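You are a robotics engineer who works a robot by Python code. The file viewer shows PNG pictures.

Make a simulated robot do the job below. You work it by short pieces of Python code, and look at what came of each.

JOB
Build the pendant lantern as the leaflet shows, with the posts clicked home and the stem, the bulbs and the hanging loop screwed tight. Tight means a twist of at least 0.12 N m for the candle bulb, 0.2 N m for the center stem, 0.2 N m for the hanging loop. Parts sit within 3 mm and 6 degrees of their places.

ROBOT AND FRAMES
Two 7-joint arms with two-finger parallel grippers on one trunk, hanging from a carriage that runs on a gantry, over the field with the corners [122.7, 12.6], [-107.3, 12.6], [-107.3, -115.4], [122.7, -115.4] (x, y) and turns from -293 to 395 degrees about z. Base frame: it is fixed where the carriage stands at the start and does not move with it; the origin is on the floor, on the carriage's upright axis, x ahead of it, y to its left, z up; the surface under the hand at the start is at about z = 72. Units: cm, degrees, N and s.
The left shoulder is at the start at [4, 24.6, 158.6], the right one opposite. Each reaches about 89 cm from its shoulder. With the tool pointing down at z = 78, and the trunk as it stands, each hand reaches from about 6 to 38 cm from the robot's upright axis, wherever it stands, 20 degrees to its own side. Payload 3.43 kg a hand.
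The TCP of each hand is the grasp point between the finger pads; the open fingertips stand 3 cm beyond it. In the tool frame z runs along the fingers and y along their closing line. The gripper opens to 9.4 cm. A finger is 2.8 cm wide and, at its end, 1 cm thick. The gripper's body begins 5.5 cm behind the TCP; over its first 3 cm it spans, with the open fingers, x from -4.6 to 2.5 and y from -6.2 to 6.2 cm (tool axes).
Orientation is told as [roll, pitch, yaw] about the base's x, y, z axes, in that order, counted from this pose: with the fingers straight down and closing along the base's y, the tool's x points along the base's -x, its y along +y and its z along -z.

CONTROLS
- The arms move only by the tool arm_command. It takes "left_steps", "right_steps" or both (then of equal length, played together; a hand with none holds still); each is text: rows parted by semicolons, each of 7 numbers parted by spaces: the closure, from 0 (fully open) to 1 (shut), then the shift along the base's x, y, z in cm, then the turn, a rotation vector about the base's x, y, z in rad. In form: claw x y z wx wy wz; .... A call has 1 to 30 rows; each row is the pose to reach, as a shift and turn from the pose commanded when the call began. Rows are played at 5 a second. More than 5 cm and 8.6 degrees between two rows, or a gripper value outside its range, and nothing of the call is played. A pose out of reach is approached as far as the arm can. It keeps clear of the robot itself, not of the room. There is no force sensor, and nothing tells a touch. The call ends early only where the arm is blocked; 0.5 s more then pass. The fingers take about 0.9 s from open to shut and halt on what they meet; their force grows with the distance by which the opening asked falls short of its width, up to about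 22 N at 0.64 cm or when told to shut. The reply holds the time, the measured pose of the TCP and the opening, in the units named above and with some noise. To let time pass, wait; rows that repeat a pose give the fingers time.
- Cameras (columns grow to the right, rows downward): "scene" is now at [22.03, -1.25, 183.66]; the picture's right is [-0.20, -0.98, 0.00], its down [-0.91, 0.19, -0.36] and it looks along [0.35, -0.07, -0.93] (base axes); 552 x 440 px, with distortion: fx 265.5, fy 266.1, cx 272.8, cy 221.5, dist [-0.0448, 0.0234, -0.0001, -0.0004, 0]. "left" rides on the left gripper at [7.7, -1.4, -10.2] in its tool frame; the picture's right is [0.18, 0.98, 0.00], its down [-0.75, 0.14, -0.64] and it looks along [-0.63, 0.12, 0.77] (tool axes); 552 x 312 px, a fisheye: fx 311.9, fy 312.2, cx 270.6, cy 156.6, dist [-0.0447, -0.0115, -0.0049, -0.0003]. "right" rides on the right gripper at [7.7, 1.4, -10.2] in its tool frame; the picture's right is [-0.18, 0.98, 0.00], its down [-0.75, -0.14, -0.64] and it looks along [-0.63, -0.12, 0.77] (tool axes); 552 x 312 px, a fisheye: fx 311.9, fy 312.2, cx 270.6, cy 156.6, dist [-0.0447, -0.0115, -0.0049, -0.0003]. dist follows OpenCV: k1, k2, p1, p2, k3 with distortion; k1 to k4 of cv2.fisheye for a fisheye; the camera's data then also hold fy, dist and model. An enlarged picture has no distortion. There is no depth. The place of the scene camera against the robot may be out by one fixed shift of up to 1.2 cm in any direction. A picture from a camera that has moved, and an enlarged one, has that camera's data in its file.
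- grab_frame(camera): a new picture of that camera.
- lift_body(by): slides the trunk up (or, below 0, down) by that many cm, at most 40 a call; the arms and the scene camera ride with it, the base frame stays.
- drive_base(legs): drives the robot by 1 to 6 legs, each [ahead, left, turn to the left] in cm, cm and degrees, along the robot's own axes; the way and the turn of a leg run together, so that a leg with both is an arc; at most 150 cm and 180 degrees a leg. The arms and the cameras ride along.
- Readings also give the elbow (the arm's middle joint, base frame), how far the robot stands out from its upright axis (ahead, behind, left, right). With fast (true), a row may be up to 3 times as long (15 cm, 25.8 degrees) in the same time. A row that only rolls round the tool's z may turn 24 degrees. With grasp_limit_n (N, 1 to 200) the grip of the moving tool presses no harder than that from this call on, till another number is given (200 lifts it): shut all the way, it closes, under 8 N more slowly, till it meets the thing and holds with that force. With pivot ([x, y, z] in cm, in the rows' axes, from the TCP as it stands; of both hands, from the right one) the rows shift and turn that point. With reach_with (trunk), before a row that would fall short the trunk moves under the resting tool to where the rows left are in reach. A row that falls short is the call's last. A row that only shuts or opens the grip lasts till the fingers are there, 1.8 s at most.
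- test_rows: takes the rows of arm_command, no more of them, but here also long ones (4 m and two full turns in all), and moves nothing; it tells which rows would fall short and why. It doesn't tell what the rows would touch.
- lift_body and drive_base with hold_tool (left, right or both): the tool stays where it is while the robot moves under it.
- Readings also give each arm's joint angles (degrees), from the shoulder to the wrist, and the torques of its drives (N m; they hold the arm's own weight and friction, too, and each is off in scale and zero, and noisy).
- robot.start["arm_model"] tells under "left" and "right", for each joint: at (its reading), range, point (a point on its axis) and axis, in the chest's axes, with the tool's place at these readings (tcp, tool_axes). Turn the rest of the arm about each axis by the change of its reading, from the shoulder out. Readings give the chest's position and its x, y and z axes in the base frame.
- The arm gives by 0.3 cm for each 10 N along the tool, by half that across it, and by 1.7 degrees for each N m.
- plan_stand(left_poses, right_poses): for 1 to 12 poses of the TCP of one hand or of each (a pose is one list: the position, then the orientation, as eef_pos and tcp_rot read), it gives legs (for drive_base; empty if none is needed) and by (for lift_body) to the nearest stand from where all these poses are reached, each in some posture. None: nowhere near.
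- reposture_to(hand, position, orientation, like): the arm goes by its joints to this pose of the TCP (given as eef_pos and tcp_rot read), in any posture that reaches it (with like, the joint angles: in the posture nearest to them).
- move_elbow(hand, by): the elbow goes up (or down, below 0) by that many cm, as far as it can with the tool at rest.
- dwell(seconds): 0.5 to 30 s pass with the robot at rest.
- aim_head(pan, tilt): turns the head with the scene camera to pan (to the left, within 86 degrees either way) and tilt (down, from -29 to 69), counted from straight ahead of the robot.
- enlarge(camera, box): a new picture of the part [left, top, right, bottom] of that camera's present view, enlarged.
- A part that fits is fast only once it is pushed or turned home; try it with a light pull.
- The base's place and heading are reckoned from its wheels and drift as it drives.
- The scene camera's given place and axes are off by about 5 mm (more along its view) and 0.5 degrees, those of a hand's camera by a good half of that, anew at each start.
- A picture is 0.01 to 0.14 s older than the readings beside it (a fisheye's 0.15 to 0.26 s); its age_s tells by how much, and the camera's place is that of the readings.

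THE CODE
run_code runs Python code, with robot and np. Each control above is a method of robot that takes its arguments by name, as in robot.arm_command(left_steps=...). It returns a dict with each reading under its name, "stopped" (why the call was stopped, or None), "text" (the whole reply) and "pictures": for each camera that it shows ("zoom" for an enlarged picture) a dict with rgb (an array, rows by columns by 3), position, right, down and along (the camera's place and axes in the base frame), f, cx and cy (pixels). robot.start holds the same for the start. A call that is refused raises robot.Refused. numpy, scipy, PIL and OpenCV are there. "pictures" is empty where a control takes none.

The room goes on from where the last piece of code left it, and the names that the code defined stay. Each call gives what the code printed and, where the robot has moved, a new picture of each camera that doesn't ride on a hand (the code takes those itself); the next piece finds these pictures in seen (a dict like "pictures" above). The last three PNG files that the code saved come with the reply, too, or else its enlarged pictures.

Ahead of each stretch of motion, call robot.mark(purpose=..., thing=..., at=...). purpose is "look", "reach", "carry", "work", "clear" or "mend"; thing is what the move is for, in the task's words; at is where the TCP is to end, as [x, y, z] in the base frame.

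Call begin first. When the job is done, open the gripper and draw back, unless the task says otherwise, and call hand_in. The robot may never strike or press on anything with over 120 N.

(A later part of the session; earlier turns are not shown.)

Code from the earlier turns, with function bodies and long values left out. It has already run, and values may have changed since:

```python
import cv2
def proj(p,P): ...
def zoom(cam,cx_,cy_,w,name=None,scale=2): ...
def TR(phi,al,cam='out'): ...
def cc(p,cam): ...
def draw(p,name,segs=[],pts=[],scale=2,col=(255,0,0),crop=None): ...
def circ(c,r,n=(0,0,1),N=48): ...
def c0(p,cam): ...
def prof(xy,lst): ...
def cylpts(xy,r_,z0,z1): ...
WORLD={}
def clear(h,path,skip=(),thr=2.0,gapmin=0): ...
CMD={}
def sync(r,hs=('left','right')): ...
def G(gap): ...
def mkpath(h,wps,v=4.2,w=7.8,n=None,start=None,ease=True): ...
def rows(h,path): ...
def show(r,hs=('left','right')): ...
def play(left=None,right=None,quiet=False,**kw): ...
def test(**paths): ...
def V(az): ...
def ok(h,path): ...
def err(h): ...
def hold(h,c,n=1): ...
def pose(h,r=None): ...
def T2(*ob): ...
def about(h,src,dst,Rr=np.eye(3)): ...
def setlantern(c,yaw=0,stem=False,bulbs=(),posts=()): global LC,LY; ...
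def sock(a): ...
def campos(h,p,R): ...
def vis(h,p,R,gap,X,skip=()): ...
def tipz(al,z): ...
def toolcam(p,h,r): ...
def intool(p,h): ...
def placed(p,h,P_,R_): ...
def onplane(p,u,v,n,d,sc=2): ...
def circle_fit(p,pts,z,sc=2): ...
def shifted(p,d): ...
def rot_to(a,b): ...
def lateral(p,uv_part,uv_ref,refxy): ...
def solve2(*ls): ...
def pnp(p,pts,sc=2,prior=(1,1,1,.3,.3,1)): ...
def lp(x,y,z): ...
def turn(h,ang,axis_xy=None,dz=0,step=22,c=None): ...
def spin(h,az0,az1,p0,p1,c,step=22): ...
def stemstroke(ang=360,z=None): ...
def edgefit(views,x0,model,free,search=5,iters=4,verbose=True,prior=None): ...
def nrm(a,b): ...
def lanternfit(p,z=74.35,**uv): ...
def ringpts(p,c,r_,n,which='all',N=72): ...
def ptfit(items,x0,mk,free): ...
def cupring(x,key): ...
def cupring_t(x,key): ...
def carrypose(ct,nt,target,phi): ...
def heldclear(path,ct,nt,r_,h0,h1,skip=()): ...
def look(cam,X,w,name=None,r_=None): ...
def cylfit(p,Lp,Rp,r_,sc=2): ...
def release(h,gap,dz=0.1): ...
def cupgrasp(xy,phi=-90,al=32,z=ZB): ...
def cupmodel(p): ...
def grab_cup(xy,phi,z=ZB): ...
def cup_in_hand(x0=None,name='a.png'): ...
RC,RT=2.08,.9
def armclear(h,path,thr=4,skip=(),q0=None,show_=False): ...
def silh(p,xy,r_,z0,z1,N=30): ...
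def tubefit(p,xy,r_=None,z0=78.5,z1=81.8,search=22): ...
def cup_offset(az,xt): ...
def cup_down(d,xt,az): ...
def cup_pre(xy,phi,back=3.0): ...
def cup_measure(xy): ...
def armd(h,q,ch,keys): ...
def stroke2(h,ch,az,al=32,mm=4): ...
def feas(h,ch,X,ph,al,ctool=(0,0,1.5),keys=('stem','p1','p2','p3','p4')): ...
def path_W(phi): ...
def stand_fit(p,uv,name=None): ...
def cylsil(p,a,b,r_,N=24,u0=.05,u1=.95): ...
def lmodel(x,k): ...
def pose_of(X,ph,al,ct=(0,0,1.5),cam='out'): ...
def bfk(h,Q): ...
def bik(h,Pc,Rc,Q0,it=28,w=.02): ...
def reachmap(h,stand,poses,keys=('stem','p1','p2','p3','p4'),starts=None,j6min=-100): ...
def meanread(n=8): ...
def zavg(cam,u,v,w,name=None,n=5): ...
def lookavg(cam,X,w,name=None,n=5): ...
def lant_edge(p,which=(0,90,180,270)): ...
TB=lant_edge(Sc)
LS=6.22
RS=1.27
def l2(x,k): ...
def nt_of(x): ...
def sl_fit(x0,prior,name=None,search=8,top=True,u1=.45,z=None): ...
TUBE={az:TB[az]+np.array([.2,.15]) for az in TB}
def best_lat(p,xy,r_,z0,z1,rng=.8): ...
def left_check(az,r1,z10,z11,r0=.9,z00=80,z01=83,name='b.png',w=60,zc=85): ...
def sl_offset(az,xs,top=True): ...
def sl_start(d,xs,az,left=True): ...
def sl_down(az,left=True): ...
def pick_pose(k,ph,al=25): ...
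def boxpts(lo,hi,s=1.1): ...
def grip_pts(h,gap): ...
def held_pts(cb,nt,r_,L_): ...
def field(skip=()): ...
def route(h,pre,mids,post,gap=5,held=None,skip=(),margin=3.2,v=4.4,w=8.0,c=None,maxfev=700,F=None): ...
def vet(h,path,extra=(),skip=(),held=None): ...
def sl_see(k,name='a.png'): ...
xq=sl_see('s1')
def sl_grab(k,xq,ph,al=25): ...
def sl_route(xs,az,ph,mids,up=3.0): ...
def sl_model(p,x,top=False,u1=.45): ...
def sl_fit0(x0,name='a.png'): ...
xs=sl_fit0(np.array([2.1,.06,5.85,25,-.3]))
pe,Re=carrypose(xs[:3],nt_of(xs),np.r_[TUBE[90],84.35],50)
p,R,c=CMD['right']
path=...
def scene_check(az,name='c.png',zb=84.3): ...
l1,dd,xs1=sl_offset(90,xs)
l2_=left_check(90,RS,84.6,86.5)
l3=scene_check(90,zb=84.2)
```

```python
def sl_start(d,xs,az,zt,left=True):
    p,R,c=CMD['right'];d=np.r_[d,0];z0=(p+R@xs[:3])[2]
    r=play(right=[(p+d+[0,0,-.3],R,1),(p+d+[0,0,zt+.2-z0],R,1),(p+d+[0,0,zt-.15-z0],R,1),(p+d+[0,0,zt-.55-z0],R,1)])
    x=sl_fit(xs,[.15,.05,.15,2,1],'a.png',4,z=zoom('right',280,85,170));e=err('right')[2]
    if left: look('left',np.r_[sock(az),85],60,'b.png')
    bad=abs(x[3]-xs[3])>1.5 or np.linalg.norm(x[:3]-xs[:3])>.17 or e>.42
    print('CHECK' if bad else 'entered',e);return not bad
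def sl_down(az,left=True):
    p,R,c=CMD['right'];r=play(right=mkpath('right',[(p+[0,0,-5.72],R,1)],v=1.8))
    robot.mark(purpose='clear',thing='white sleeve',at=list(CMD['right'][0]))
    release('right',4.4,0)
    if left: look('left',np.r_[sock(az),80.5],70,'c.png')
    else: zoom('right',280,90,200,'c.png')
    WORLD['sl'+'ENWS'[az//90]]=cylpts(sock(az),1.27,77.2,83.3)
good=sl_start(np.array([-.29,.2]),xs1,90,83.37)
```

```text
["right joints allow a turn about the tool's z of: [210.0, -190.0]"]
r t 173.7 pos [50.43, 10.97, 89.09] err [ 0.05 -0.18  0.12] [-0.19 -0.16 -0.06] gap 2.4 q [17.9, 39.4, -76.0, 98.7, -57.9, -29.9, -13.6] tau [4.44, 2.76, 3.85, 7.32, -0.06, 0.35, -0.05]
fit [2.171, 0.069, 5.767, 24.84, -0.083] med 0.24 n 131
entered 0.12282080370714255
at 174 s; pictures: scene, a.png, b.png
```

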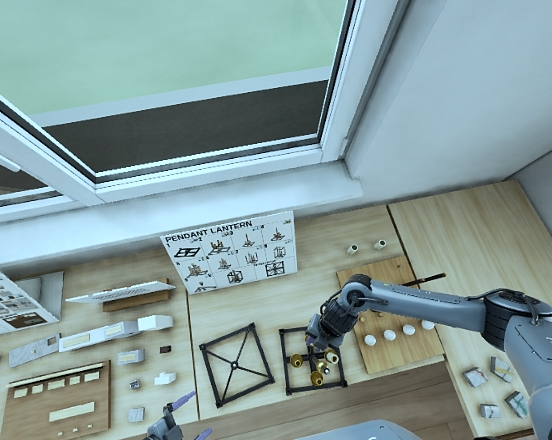

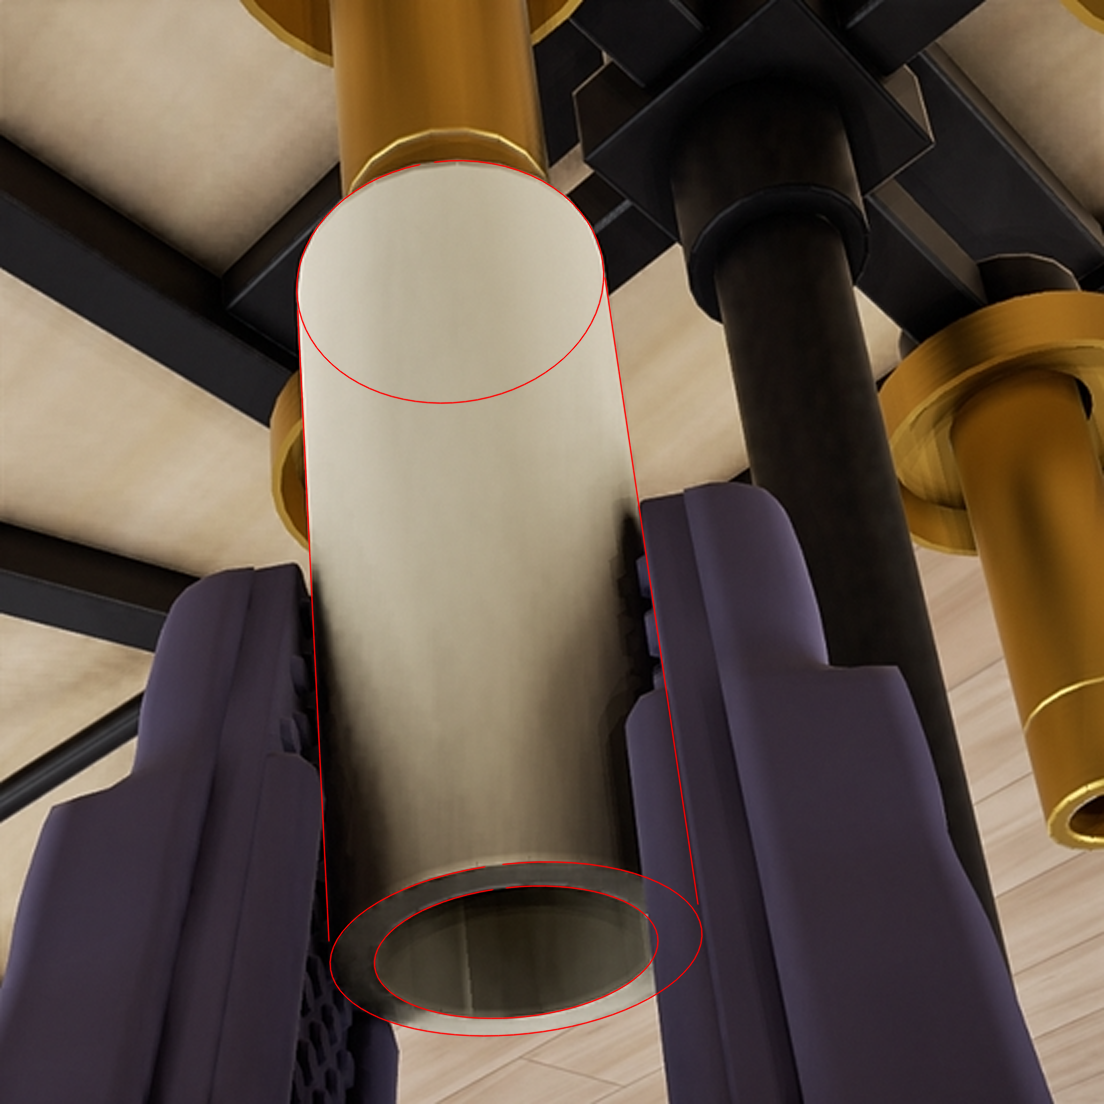

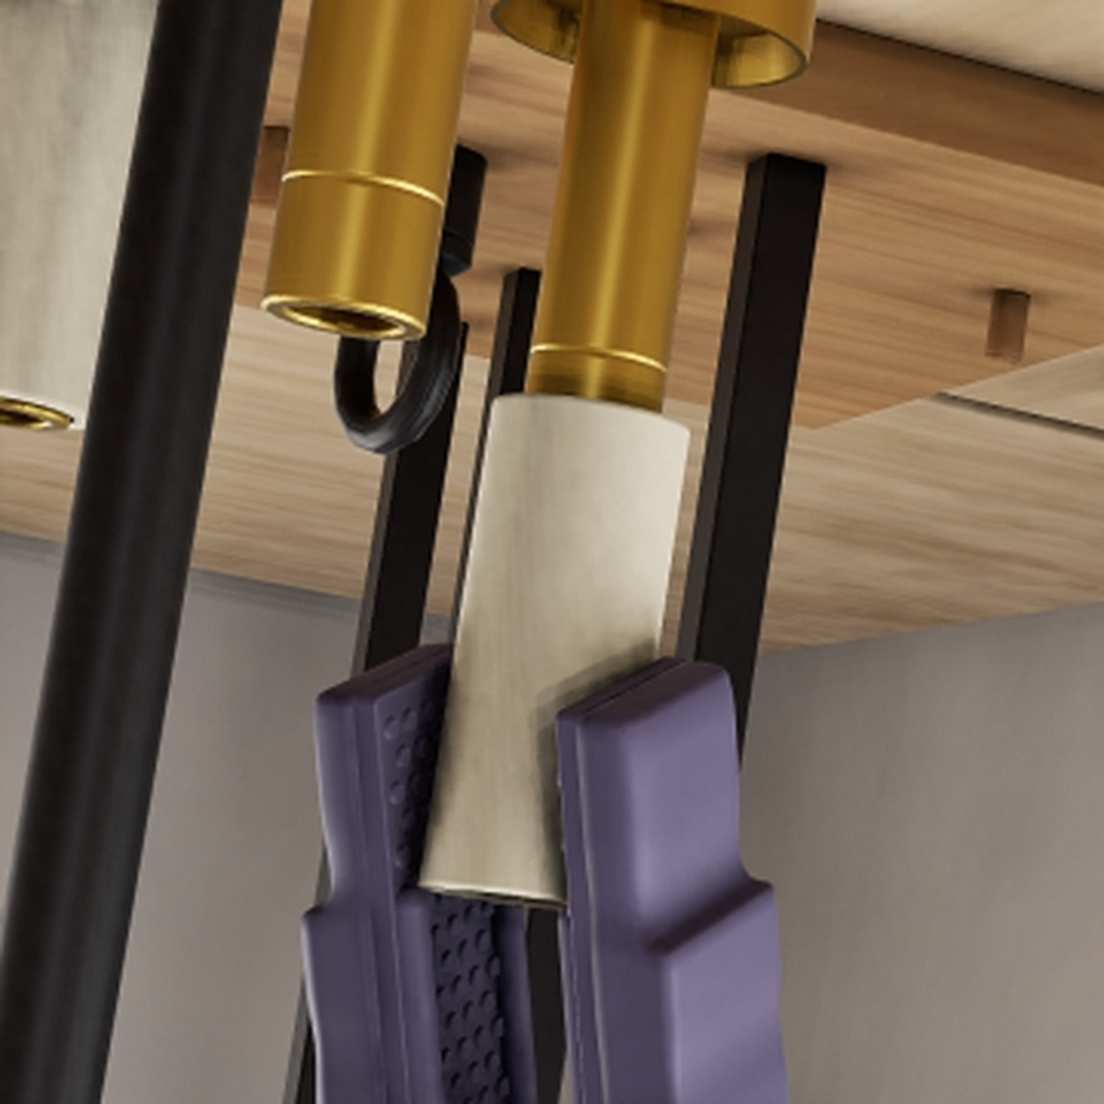

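```python
def sl_down(az,dz,left=True):
    p,R,c=CMD['right'];r=play(right=mkpath('right',[(p+[0,0,-dz],R,1)],v=1.8))
    robot.mark(purpose='clear',thing='white sleeve',at=list(CMD['right'][0]))
    release('right',4.4,0)
    if left: look('left',np.r_[sock(az),80.5],70,'c.png')
    else: zoom('right',280,90,200,'c.png')
    WORLD['sl'+'ENWS'[az//90]]=cylpts(sock(az),1.27,77.2,83.3)
sl_down(90,5.47)
OFF=np.array([0,.25,0])
p,R,c=CMD['right'];p1_,R1_=pick_pose('s2',-35)
path=route('right',[(p-R[:,2]*2.5+[0,0,2.5],R,G(5))],[(55,25,89,30,25),(65,36,87,-5,25)],[(p1_+[0,0,4.8],R1_,G(5))])
good=vet('right',path,[(p1_,R1_,0)])
```

```text
["right joints allow a turn about the tool's z of: [280.0, -180.0]"]
r t 175.1 pos [50.4, 10.93, 83.69] err [ 0.02 -0.22  0.19] [-0.06 -0.16 -0.1 ] gap 2.4 q [16.7, 34.9, -77.9, 86.3, -51.2, -26.8, -22.6] tau [4.42, 2.58, 3.44, 6.75, -0.03, 0.5, -0.08]
["right joints allow a turn about the tool's z of: [280.0, -180.0]"]
mids [[56.9, 24.3, 88.2, 21.1, 24.5], [65.3, 32.0, 87.7, -6.3, 24.5]] short 0.0
14 rows {'tN': (1.12, 't1', 0), 'stem': (2.49, 't1', 0), 'slN': (0.75, 't1', 0), 's2': (1.77, 't1', 13)} ({}, [17.0, 41.0, -47.0, 56.0, -39.0, -3.0, 15.0], 0.0) 
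every row is in reach
at 176 s; pictures: scene, c.png
```

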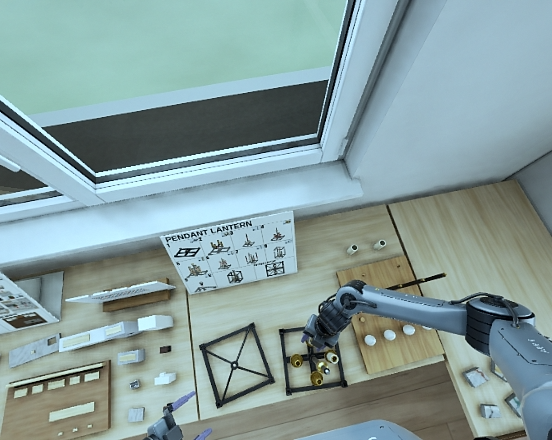

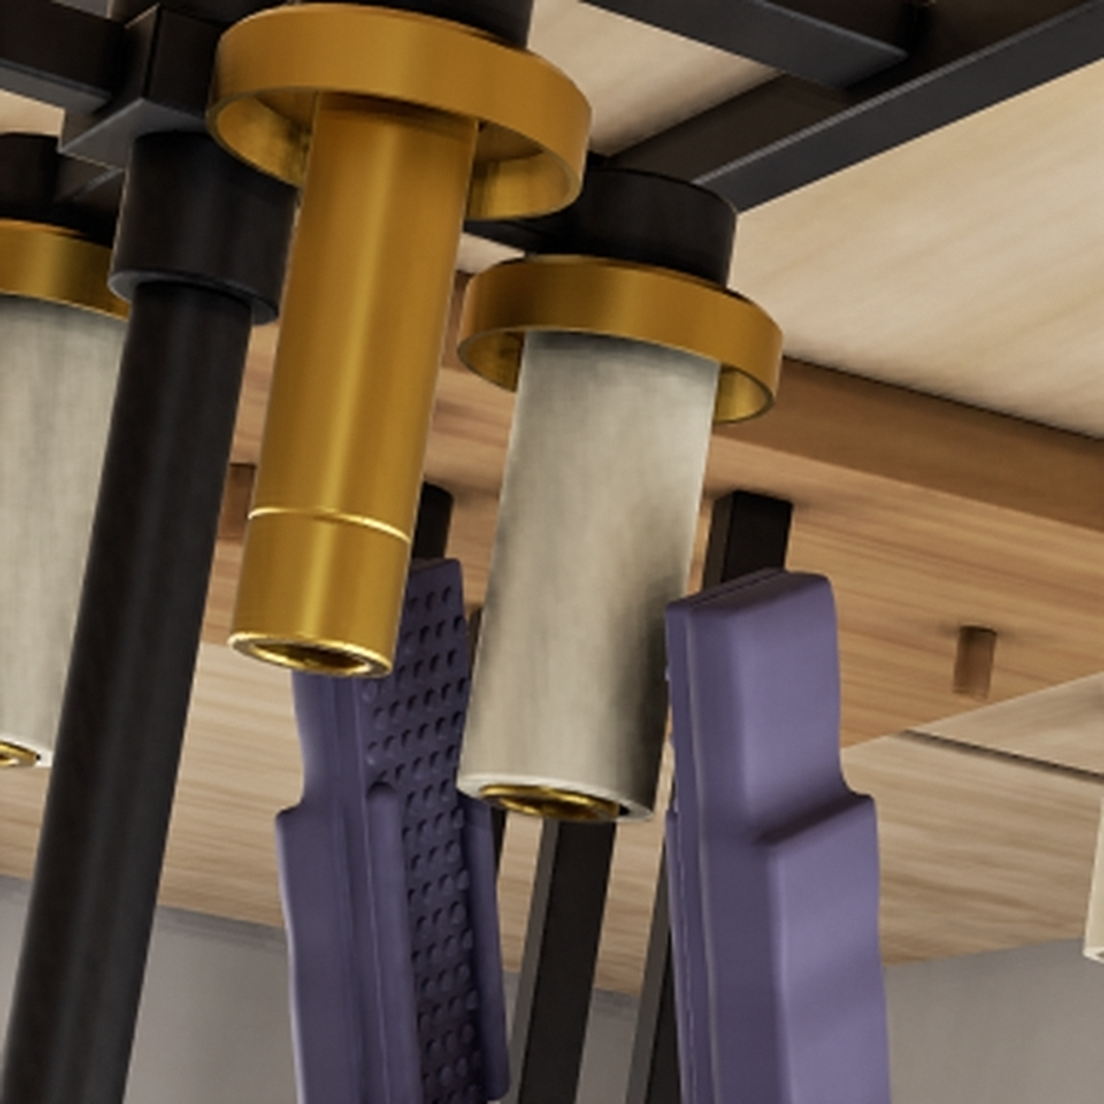

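```python
robot.mark(purpose='reach',thing='white sleeve',at=list(p1_))
play(right=path)
xq=sl_see('s2')
```

```text
["right joints allow a turn about the tool's z of: [360.0, -250.0]"]
r t 179.3 pos [74.82, 37.88, 83.26] err [-0.06 -0.22  0.1 ] [-0.09  0.19 -0.12] gap 5.01 q [16.9, 42.2, -47.3, 56.8, -38.8, -2.2, 16.5] tau [7.13, 8.27, 4.92, 4.4, 0.31, 0.29, -0.1]
fit [74.349, 38.785, 71.973] med 0.23 n 125
vs scene [-0.01  0.57]
at 179 s; pictures: scene, a.png
```

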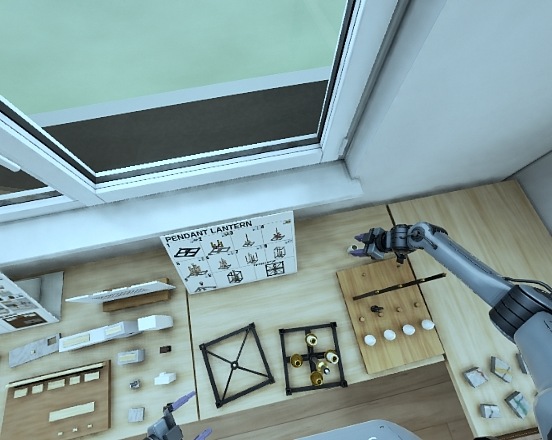

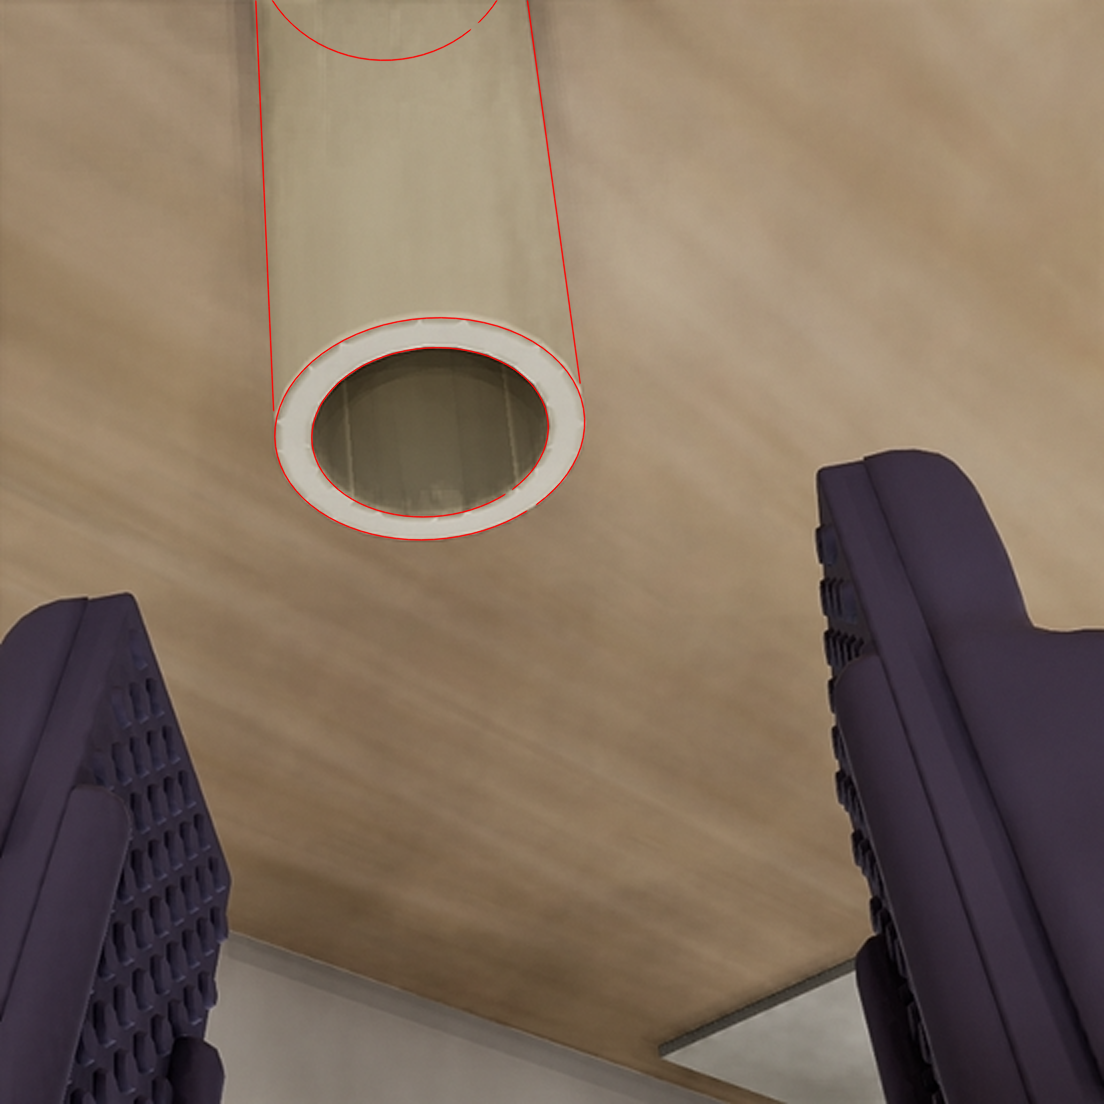

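```python
def sl_grab(k,xq,ph,al=25):
    p,R=pose_of(np.r_[xq[:2],xq[2]+4.85],ph,al);pa=mkpath('right',[(p+[0,0,2.5],R,G(4.4)),(p,R,G(3.6))],v=2.4)
    ac=armclear('right',pa,thr=6)[0];print(ac);assert all(v[0]>2 for v in ac.values())
    play(right=pa,quiet=True);play(right=[(p,R,1)],grasp_limit_n=12)
    cb=R.T@(np.array(xq)-p);WORLD.pop(k,None)
    return sl_fit0(np.r_[cb[0],0.06,cb[2],al,-.2])
xs=sl_grab('s2',xq,-35)
TUBE[270]=TB[270]+np.array([0,.4])
path,good=sl_route(xs,270,-70,[(58,31,90,-40,25),(57,12,95,-48,25),(56,1,94,-58,27)])
```

```text
{'p2': (5.9, 0)}
["right joints allow a turn about the tool's z of: [360.0, -250.0]"]
["right joints allow a turn about the tool's z of: [360.0, -250.0]"]
r t 181.9 pos [74.95, 38.2, 78.35] err [ 0.08 -0.22  0.17] [-0.09  0.19  0.08] gap 2.48 q [23.5, 32.0, -52.4, 34.2, -36.7, 6.1, 8.5] tau [8.71, 5.74, 3.75, 3.11, 0.15, 0.44, -0.01]
fit [2.132, 0.063, 5.888, 25.057, -0.039] med 0.23 n 127
mids [[56.4, 31.8, 90.1, -40.9, 19.2], [57.0, 14.4, 93.5, -44.8, 21.4], [57.9, 3.7, 93.6, -56.7, 23.3]] short 0.0
17 rows {'stem': (2.36, 't1', 14)} ({}, [-41.0, 31.0, -63.0, 107.0, 46.0, -28.0, 5.0], 0.0) (0.8, 'tS', 14)
every row is in reach
at 182 s; pictures: scene, a.png
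```

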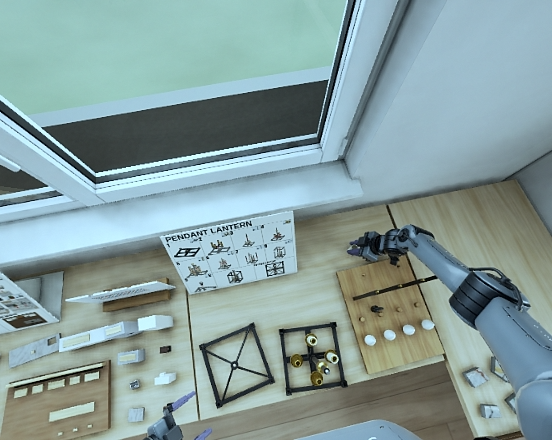

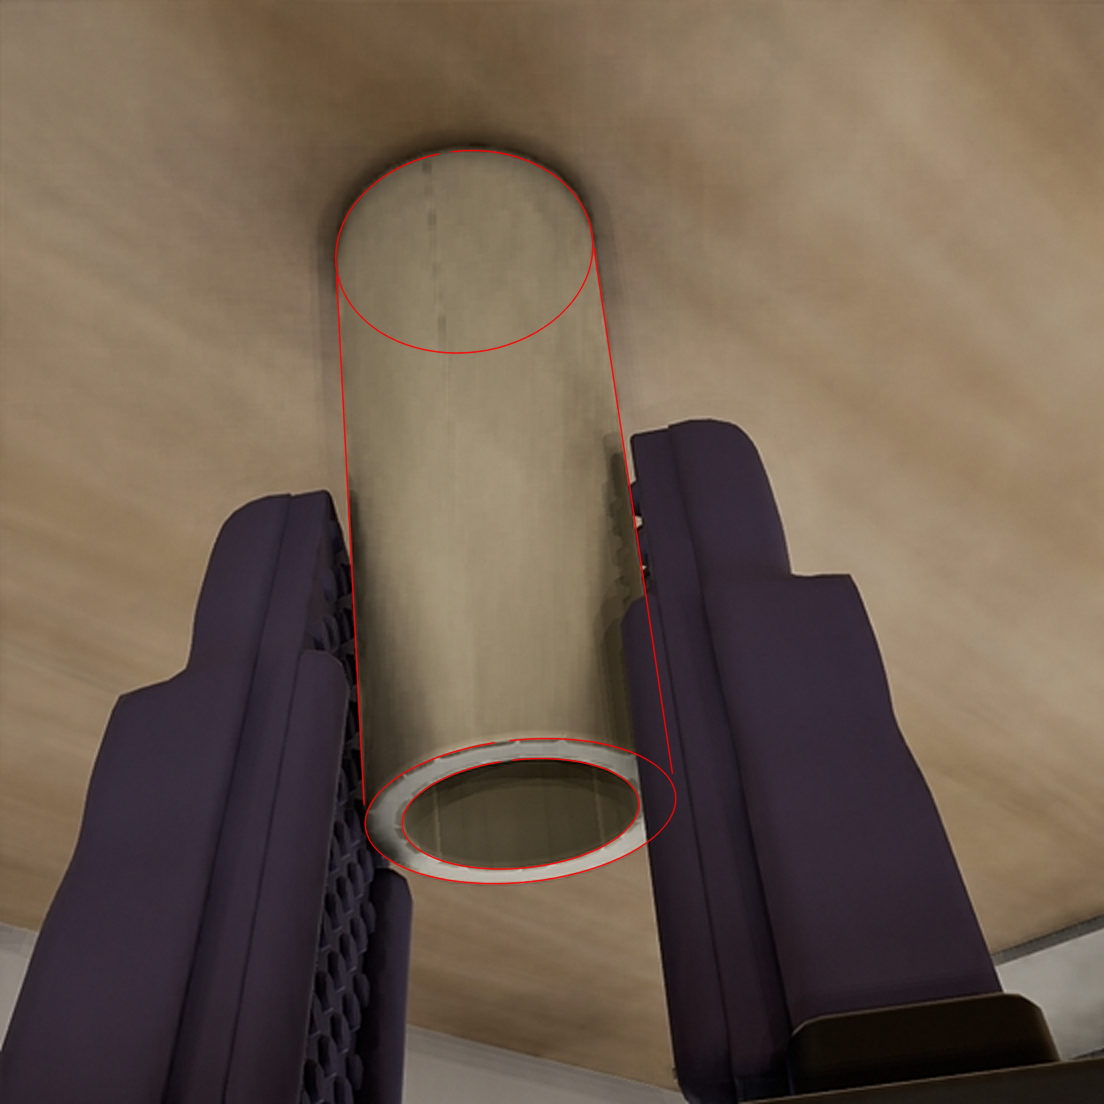

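```python
robot.mark(purpose='carry',thing='white sleeve',at=list(path[-1][0]+[0,0,-7.2]))
play(right=path)
def sl_offset(az,xs):
    p,R,c=CMD['right'];z=zoom('right',280,85,170)
    x=sl_fit(xs,[.1,.05,.1,.7,.7],None,4,True,z=z);Ra=placed(z,'right',p,R);b=p+R@x[:3];up=np.array([0,0,1.])
    tb=tubefit(Ra,TUBE[az],z0=81.0,z1=83.0)
    draw(Ra,'a.png',[p+s[0]@R.T for s in sl_model(intool(z,'right'),x,True,.97)]+[s[0] for s in silh(Ra,tb,RT,81,83.3)]+prof(tb,[(83.37,RT),(81.95,RT)]))
    d=tb-Ra['position'][:2];d/=np.linalg.norm(d);n=np.array([-d[1],d[0]])
    print('bottom',b,'tube',tb,'need',tb-b[:2],'lat',n.round(2),round((tb-b[:2])@n,3),'up',(R@nt_of(x)).round(3));return (n,(tb-b[:2])@n),tb-b[:2],x
l1,dd,xs1=sl_offset(270,xs)
Lz=look('left',np.r_[sock(270),85],60,'b.png')
l3=scene_check(270,zb=84.4)
```

```text
["right joints allow a turn about the tool's z of: [190.0, -200.0]"]
r t 185.8 pos [49.15, -1.45, 90.63] err [-0.15 -0.15  0.04] [ 0.18  0.2  -0.26] gap 2.48 q [-37.3, 33.4, -68.5, 106.3, 49.8, -29.7, 8.3] tau [-5.89, 1.79, -2.0, 7.99, 0.15, 0.34, -0.11]
fit [2.164, 0.069, 5.868, 25.287, -0.057] med 0.25 n 139
fit [49.051, -0.691] med 0.22 n 60
bottom [49.05 -0.83 84.35] tube [49.05 -0.69] need [-0.    0.13] lat [-0.97 -0.24] -0.028 up [-0.  0.  1.]
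fit [49.052, -1.305] med 0.27 n 61
fit [48.943, -1.19] med 0.27 n 157
scene need [ 0.11 -0.12] lat [0.9  0.44] 0.048
at 186 s; pictures: scene, a.png, b.png, c.png
```

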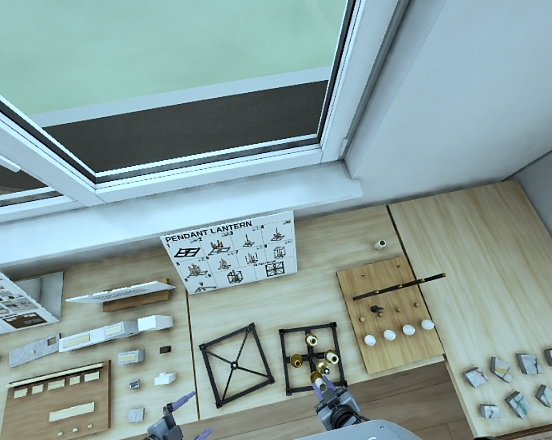

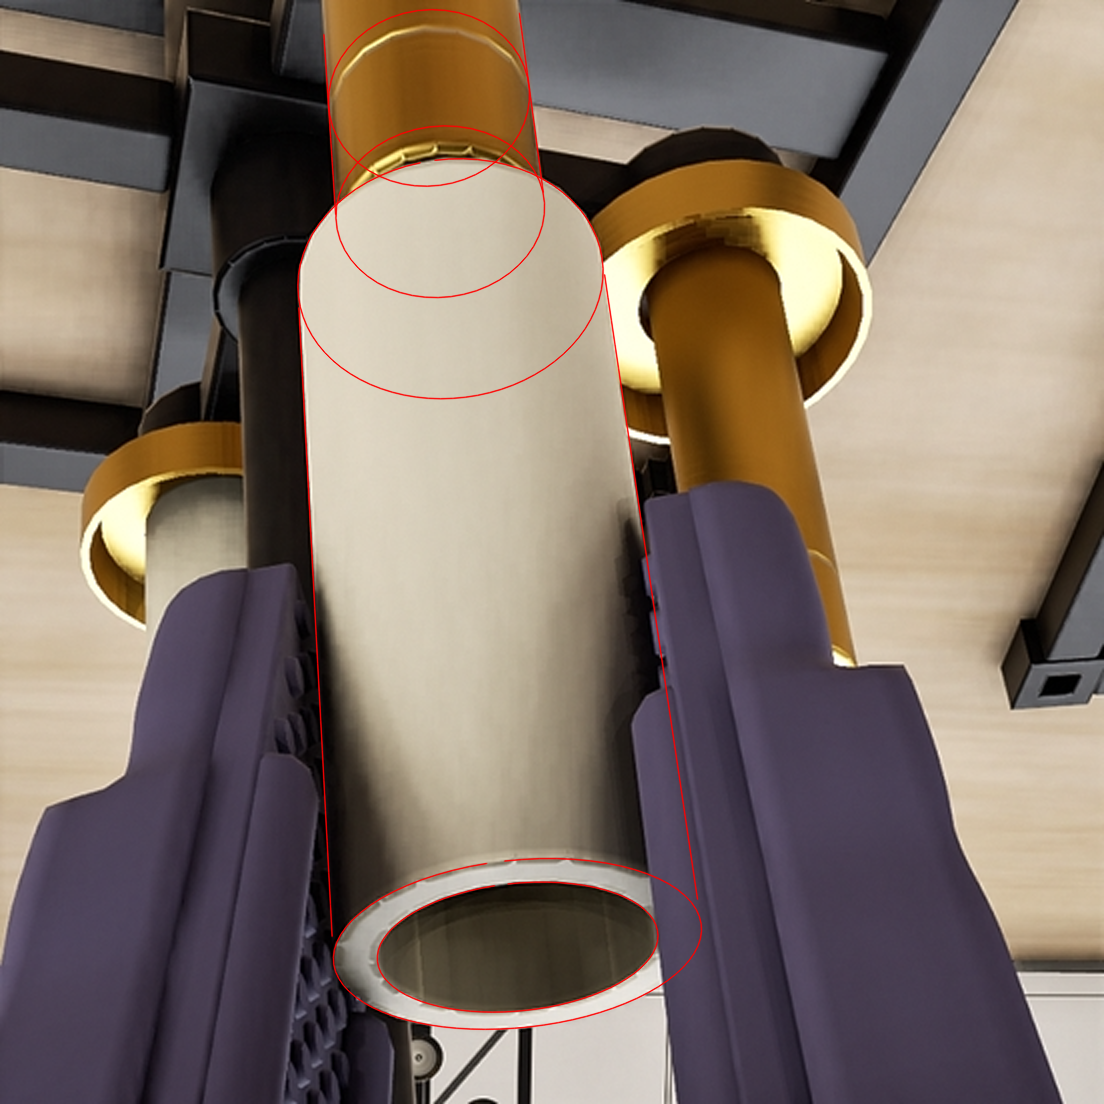

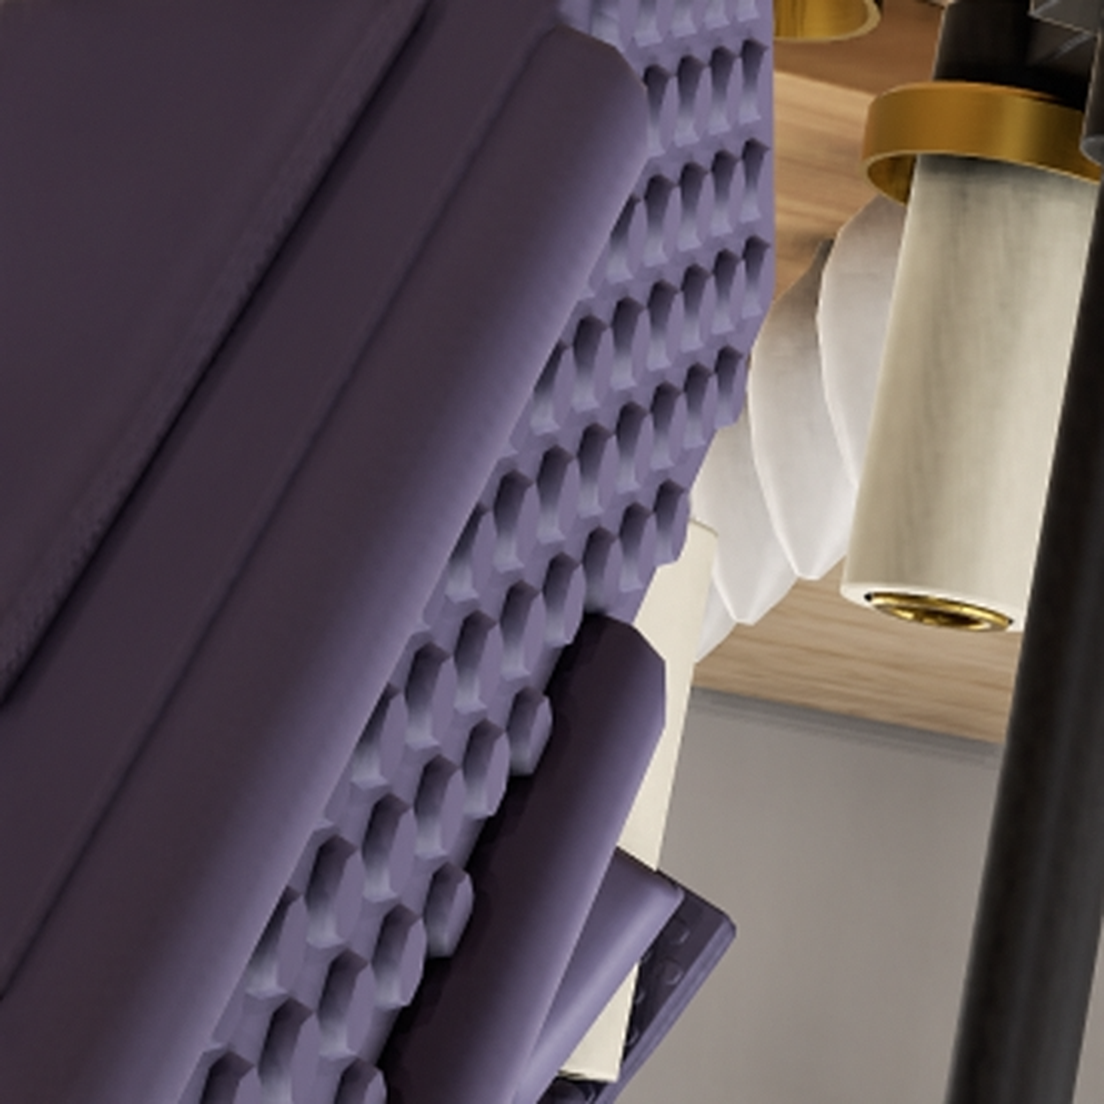

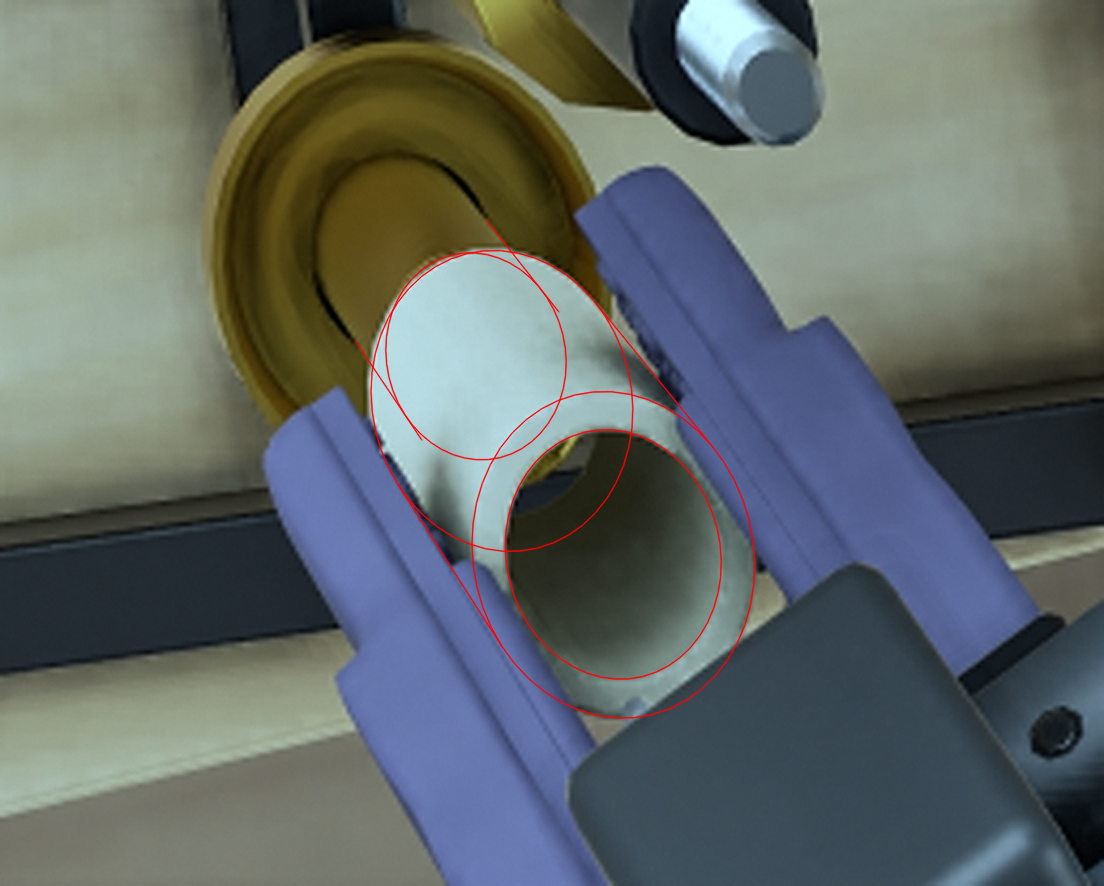

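```python
RT=.89
good=sl_start(np.array([.05,.0]),xs1,270,83.57,left=False)
if good:
    sl_down(270,5.55,left=False)
```

```text
["right joints allow a turn about the tool's z of: [190.0, -210.0]"]
r t 187.0 pos [49.36, -1.41, 89.32] err [ 0.01 -0.11  0.07] [ 0.18  0.2  -0.26] gap 2.48 q [-36.5, 32.8, -68.0, 103.8, 48.0, -29.0, 10.2] tau [-5.54, 1.06, -1.59, 7.3, 0.13, 0.38, -0.02]
fit [2.164, 0.068, 5.864, 25.255, -0.06] med 0.24 n 137
entered 0.06750435852275416
["right joints allow a turn about the tool's z of: [200.0, -240.0]"]
r t 188.4 pos [49.46, -1.44, 83.91] err [ 0.11 -0.14  0.21] [ 0.18  0.2  -0.26] gap 2.48 q [-33.4, 28.8, -66.2, 91.6, 41.6, -24.6, 17.1] tau [-5.41, 1.43, -1.11, 6.67, 0.37, 0.08, -0.02]
["right joints allow a turn about the tool's z of: [200.0, -240.0]"]
at 190 s; pictures: scene, a.png, c.png
```

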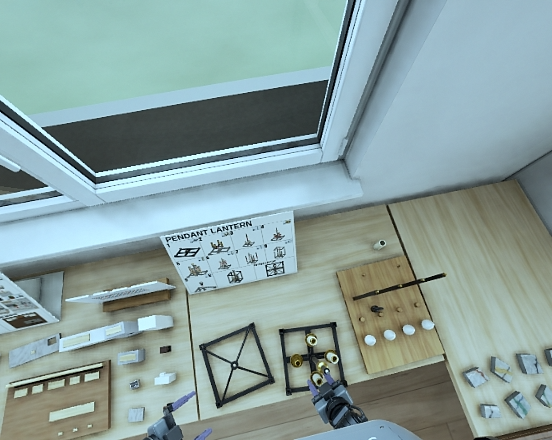

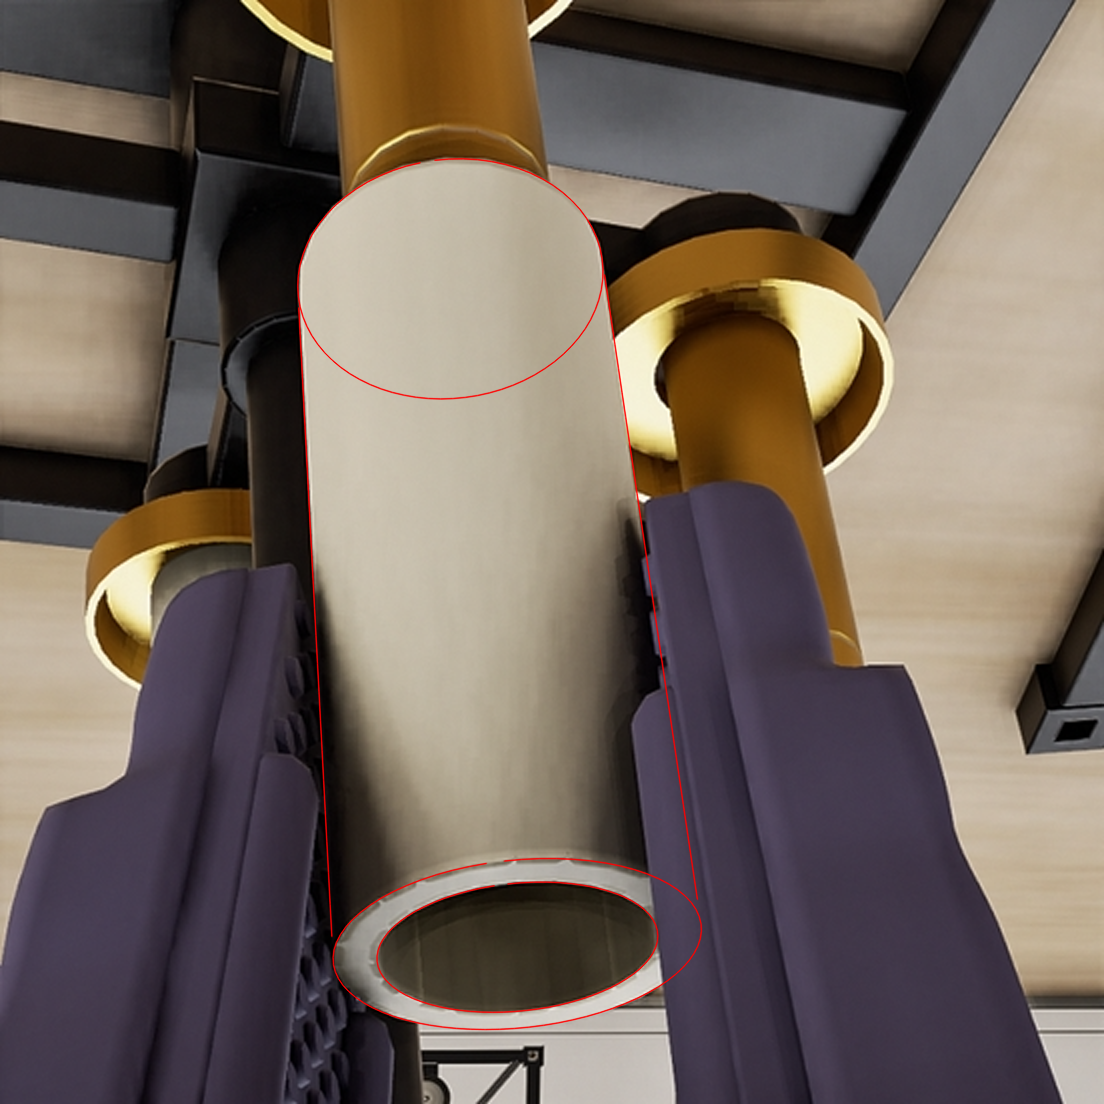

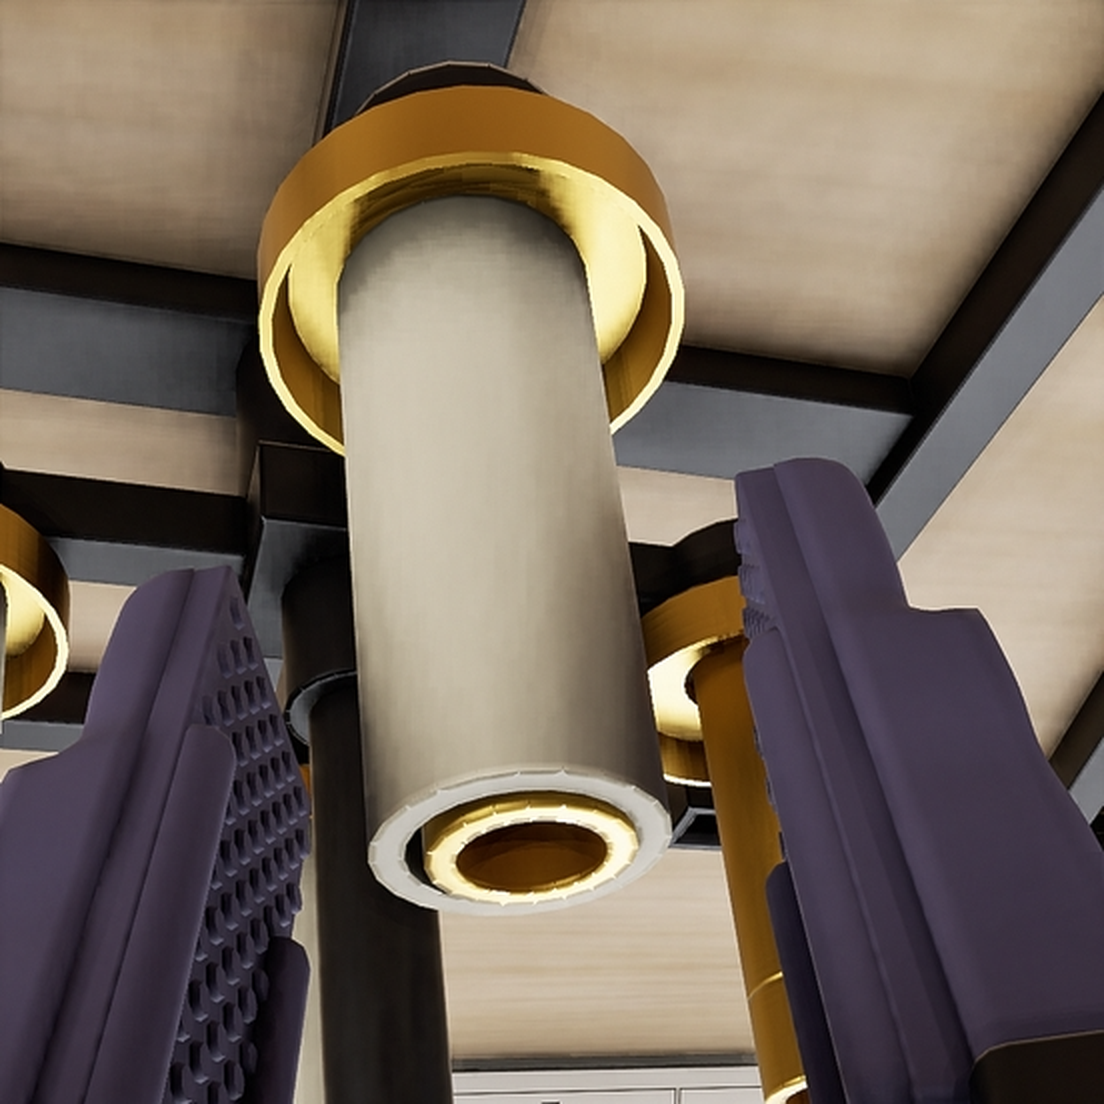

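```python
OFF=np.array([0,.45,0])
p,R,c=CMD['right'];p1_,R1_=pick_pose('s3',-150)
path=route('right',[(p-R[:,2]*2.5+[0,0,2.5],R,G(5))],[(58,4,90,-80,20),(61,20,91,-105,18),(70,34,88,-135,20)],[(p1_+[0,0,4.8],R1_,G(5))],maxfev=1000)
good=vet('right',path,[(p1_,R1_,0)])
pw,Rw=carrypose(xs[:3],nt_of(xs),np.r_[TB[180],84.35],-135)
back=mkpath('right',[(p1_+[0,0,4],R1_,1),((60,33,90),R1_,1),((40,18,93),Rw,1),(pw,Rw,1),(pw+[0,0,-7],Rw,1)],start=path[-1])
print(ok('right',path+back))
```

```text
mids [[58.4, 2.8, 90.7, -82.5, 25.0], [60.9, 20.4, 89.0, -108.2, 25.0], [70.2, 33.7, 86.5, -131.5, 26.1]] short 0.0
17 rows {'tS': (1.41, 't1', 0), 'slS': (1.07, 't1', 0), 's3': (1.62, 't2', 16)} ({'stem': (1.9, 6), 'p1': (0.3, 13), 'p2': (1.0, 16)}, [-0.0, 17.0, -4.0, 64.0, 9.0, -51.0, 58.0], 0.0) 
every row is in reach
every row is in reach
at 190 s; pictures: scene
```

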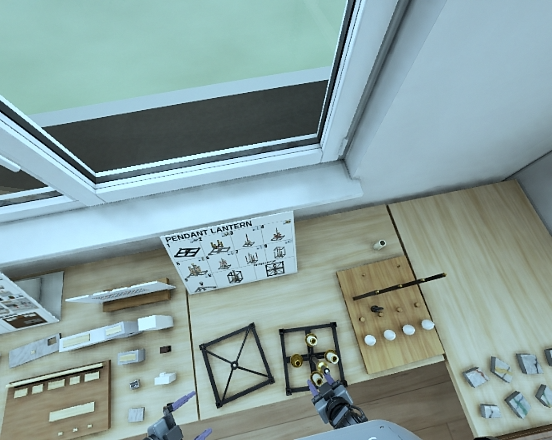

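```python
p,R,c=CMD['right']
for al in(20,25):
  for ph in(-45,-55,-65,-80,-110,-170,-190):
    pp,RR=pick_pose('s3',ph,al);f=lambda u:TR(-70+(ph+70)*u,al)
    pa=mkpath('right',[(p-R[:,2]*2.5+[0,0,2.5],R,G(5)),((58,3,91),f(.1),None),((57.5,20,92),f(.3),None),((66,36,90),f(.7),None),(pp+[0,0,4.8],RR,None),(pp,RR,None)],v=4.4)
    print(al,ph,clear('right',pa[2:-3],thr=3),armclear('right',pa,thr=6),ok('right',pa)[:150])
```

```text
20 -45 {'stem': (2.81, 'body', 2), 'p1': (0.6, 'cam', 8)} ({'stem': (5.7, 5), 'p3': (6.0, 17), 'p4': (4.6, 18)}, [33.0, 30.0, -86.0, 13.0, -24.0, 28.0, 36.0], 0.0) every row is in reach
20 -55 {'stem': (2.8, 'body', 2), 'p1': (1.44, 'cam', 8), 'p2': (2.48, 'cam', 11)} ({'stem': (5.5, 5), 'p3': (4.9, 17), 'p4': (5.1, 18)}, [29.0, 30.0, -49.0, 13.0, -36.0, 10.0, 14.0], 0.0) every row is in reach
20 -65 {'stem': (2.79, 'body', 2), 'p1': (1.65, 'cam', 9), 'p2': (2.32, 'cam', 11), 'p3': (2.36, 'cam', 13)} ({'stem': (5.2, 5), 'p2': (5.9, 14), 'p3': (4.1, 17), 'p4': (2.8, 18)}, [19.0, 33.0, -32.0, 28.0, -35.0, -3.0, 18.0], 0.0) every row is in reach
20 -80 {'stem': (2.78, 'body', 2), 'p1': (1.47, 'cam', 10), 'p2': (1.86, 'cam', 12), 'p3': (2.63, 'cam', 13)} ({'stem': (4.9, 5), 'p2': (5.6, 14), 'p3': (3.0, 18), 'p4': (1.4, 18)}, [12.0, 32.0, -23.0, 38.0, -29.0, -13.0, 29.0], 0.0) every row is in reach
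20 -110 {'stem': (2.72, 'body', 2), 'p1': (2.21, 'cam', 11), 'p2': (2.91, 'cam', 13)} ({'stem': (4.2, 5), 'p1': (5.9, 12), 'p2': (3.5, 18), 'p3': (-0.9, 18), 'p4': (2.7, 18)}, [5.0, 25.0, -9.0, 47.0, -18.0, -29.0, 43.0], 0.0) every row is in reach
20 -170 {'stem': (2.54, 'body', 2)} ({'stem': (3.0, 5), 'p1': (4.2, 15), 'p2': (4.2, 19)}, [14.0, 10.0, 6.0, 39.0, 16.0, -46.0, 60.0], 0.0) every row is in reach
20 -190 {'stem': (2.0, 'cam', 4)} ({'stem': (2.5, 5)}, [23.0, 9.0, 8.0, 25.0, 23.0, -46.0, 72.0], 0.0) every row is in reach
25 -45 {'stem': (2.89, 'body', 2), 'p1': (-0.18, 'cam', 8), 'p2': (2.61, 'cam', 10)} ({'p1': (5.9, 11), 'p2': (5.5, 13), 'p3': (4.9, 15), 'p4': (3.3, 18)}, [32.0, 29.0, -94.0, 10.0, -13.0, 37.0, 47.0], 0.0) every row is in reach
25 -55 {'stem': (2.87, 'body', 2), 'p1': (0.39, 'cam', 9), 'p2': (1.99, 'cam', 11), 'p3': (2.66, 'cam', 12)} ({'stem': (5.6, 6), 'p1': (5.5, 12), 'p2': (5.1, 13), 'p3': (4.0, 18), 'p4': (3.3, 18)}, [27.0, 32.0, -56.0, 16.0, -31.0, 19.0, 21.0], 0.0) every row is in reach
25 -65 {'stem': (2.85, 'body', 2), 'p1': (0.59, 'cam', 9), 'p2': (1.53, 'cam', 11), 'p3': (1.6, 'cam', 13)} ({'stem': (5.3, 6), 'p1': (5.1, 12), 'p2': (4.4, 14), 'p3': (2.9, 17), 'p4': (1.6, 18)}, [18.0, 34.0, -38.0, 29.0, -30.0, 5.0, 23.0], 0.0) every row is in reach
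25 -80 {'stem': (2.81, 'body', 2), 'p1': (0.67, 'cam', 10), 'p2': (1.09, 'cam', 12), 'p3': (1.81, 'cam', 13)} ({'stem': (4.7, 6), 'p1': (4.8, 13), 'p2': (3.9, 14), 'p3': (1.8, 17), 'p4': (0.1, 18)}, [10.0, 34.0, -29.0, 40.0, -24.0, -6.0, 34.0], 0.0) every row is in reach
25 -110 {'stem': (2.74, 'body', 2), 'p1': (1.54, 'cam', 11), 'p2': (2.15, 'cam', 13)} ({'stem': (3.7, 6), 'p1': (4.8, 14), 'p2': (2.3, 18), 'p3': (-2.3, 18), 'p4': (2.5, 18)}, [3.0, 27.0, -15.0, 50.0, -12.0, -24.0, 47.0], 0.0) every row is in reach
25 -170 {'stem': (2.14, 'wrist', 4)} ({'stem': (2.1, 6), 'p1': (3.4, 16), 'p2': (4.6, 18)}, [14.0, 9.0, 1.0, 37.0, 22.0, -43.0, 60.0], 0.0) every row is in reach
25 -190 {'stem': (1.76, 'wrist', 4)} ({'stem': (1.8, 6)}, [27.0, 8.0, 2.0, 15.0, 25.0, -42.0, 77.0], 0.0) every row is in reach
at 190 s; pictures: scene
```

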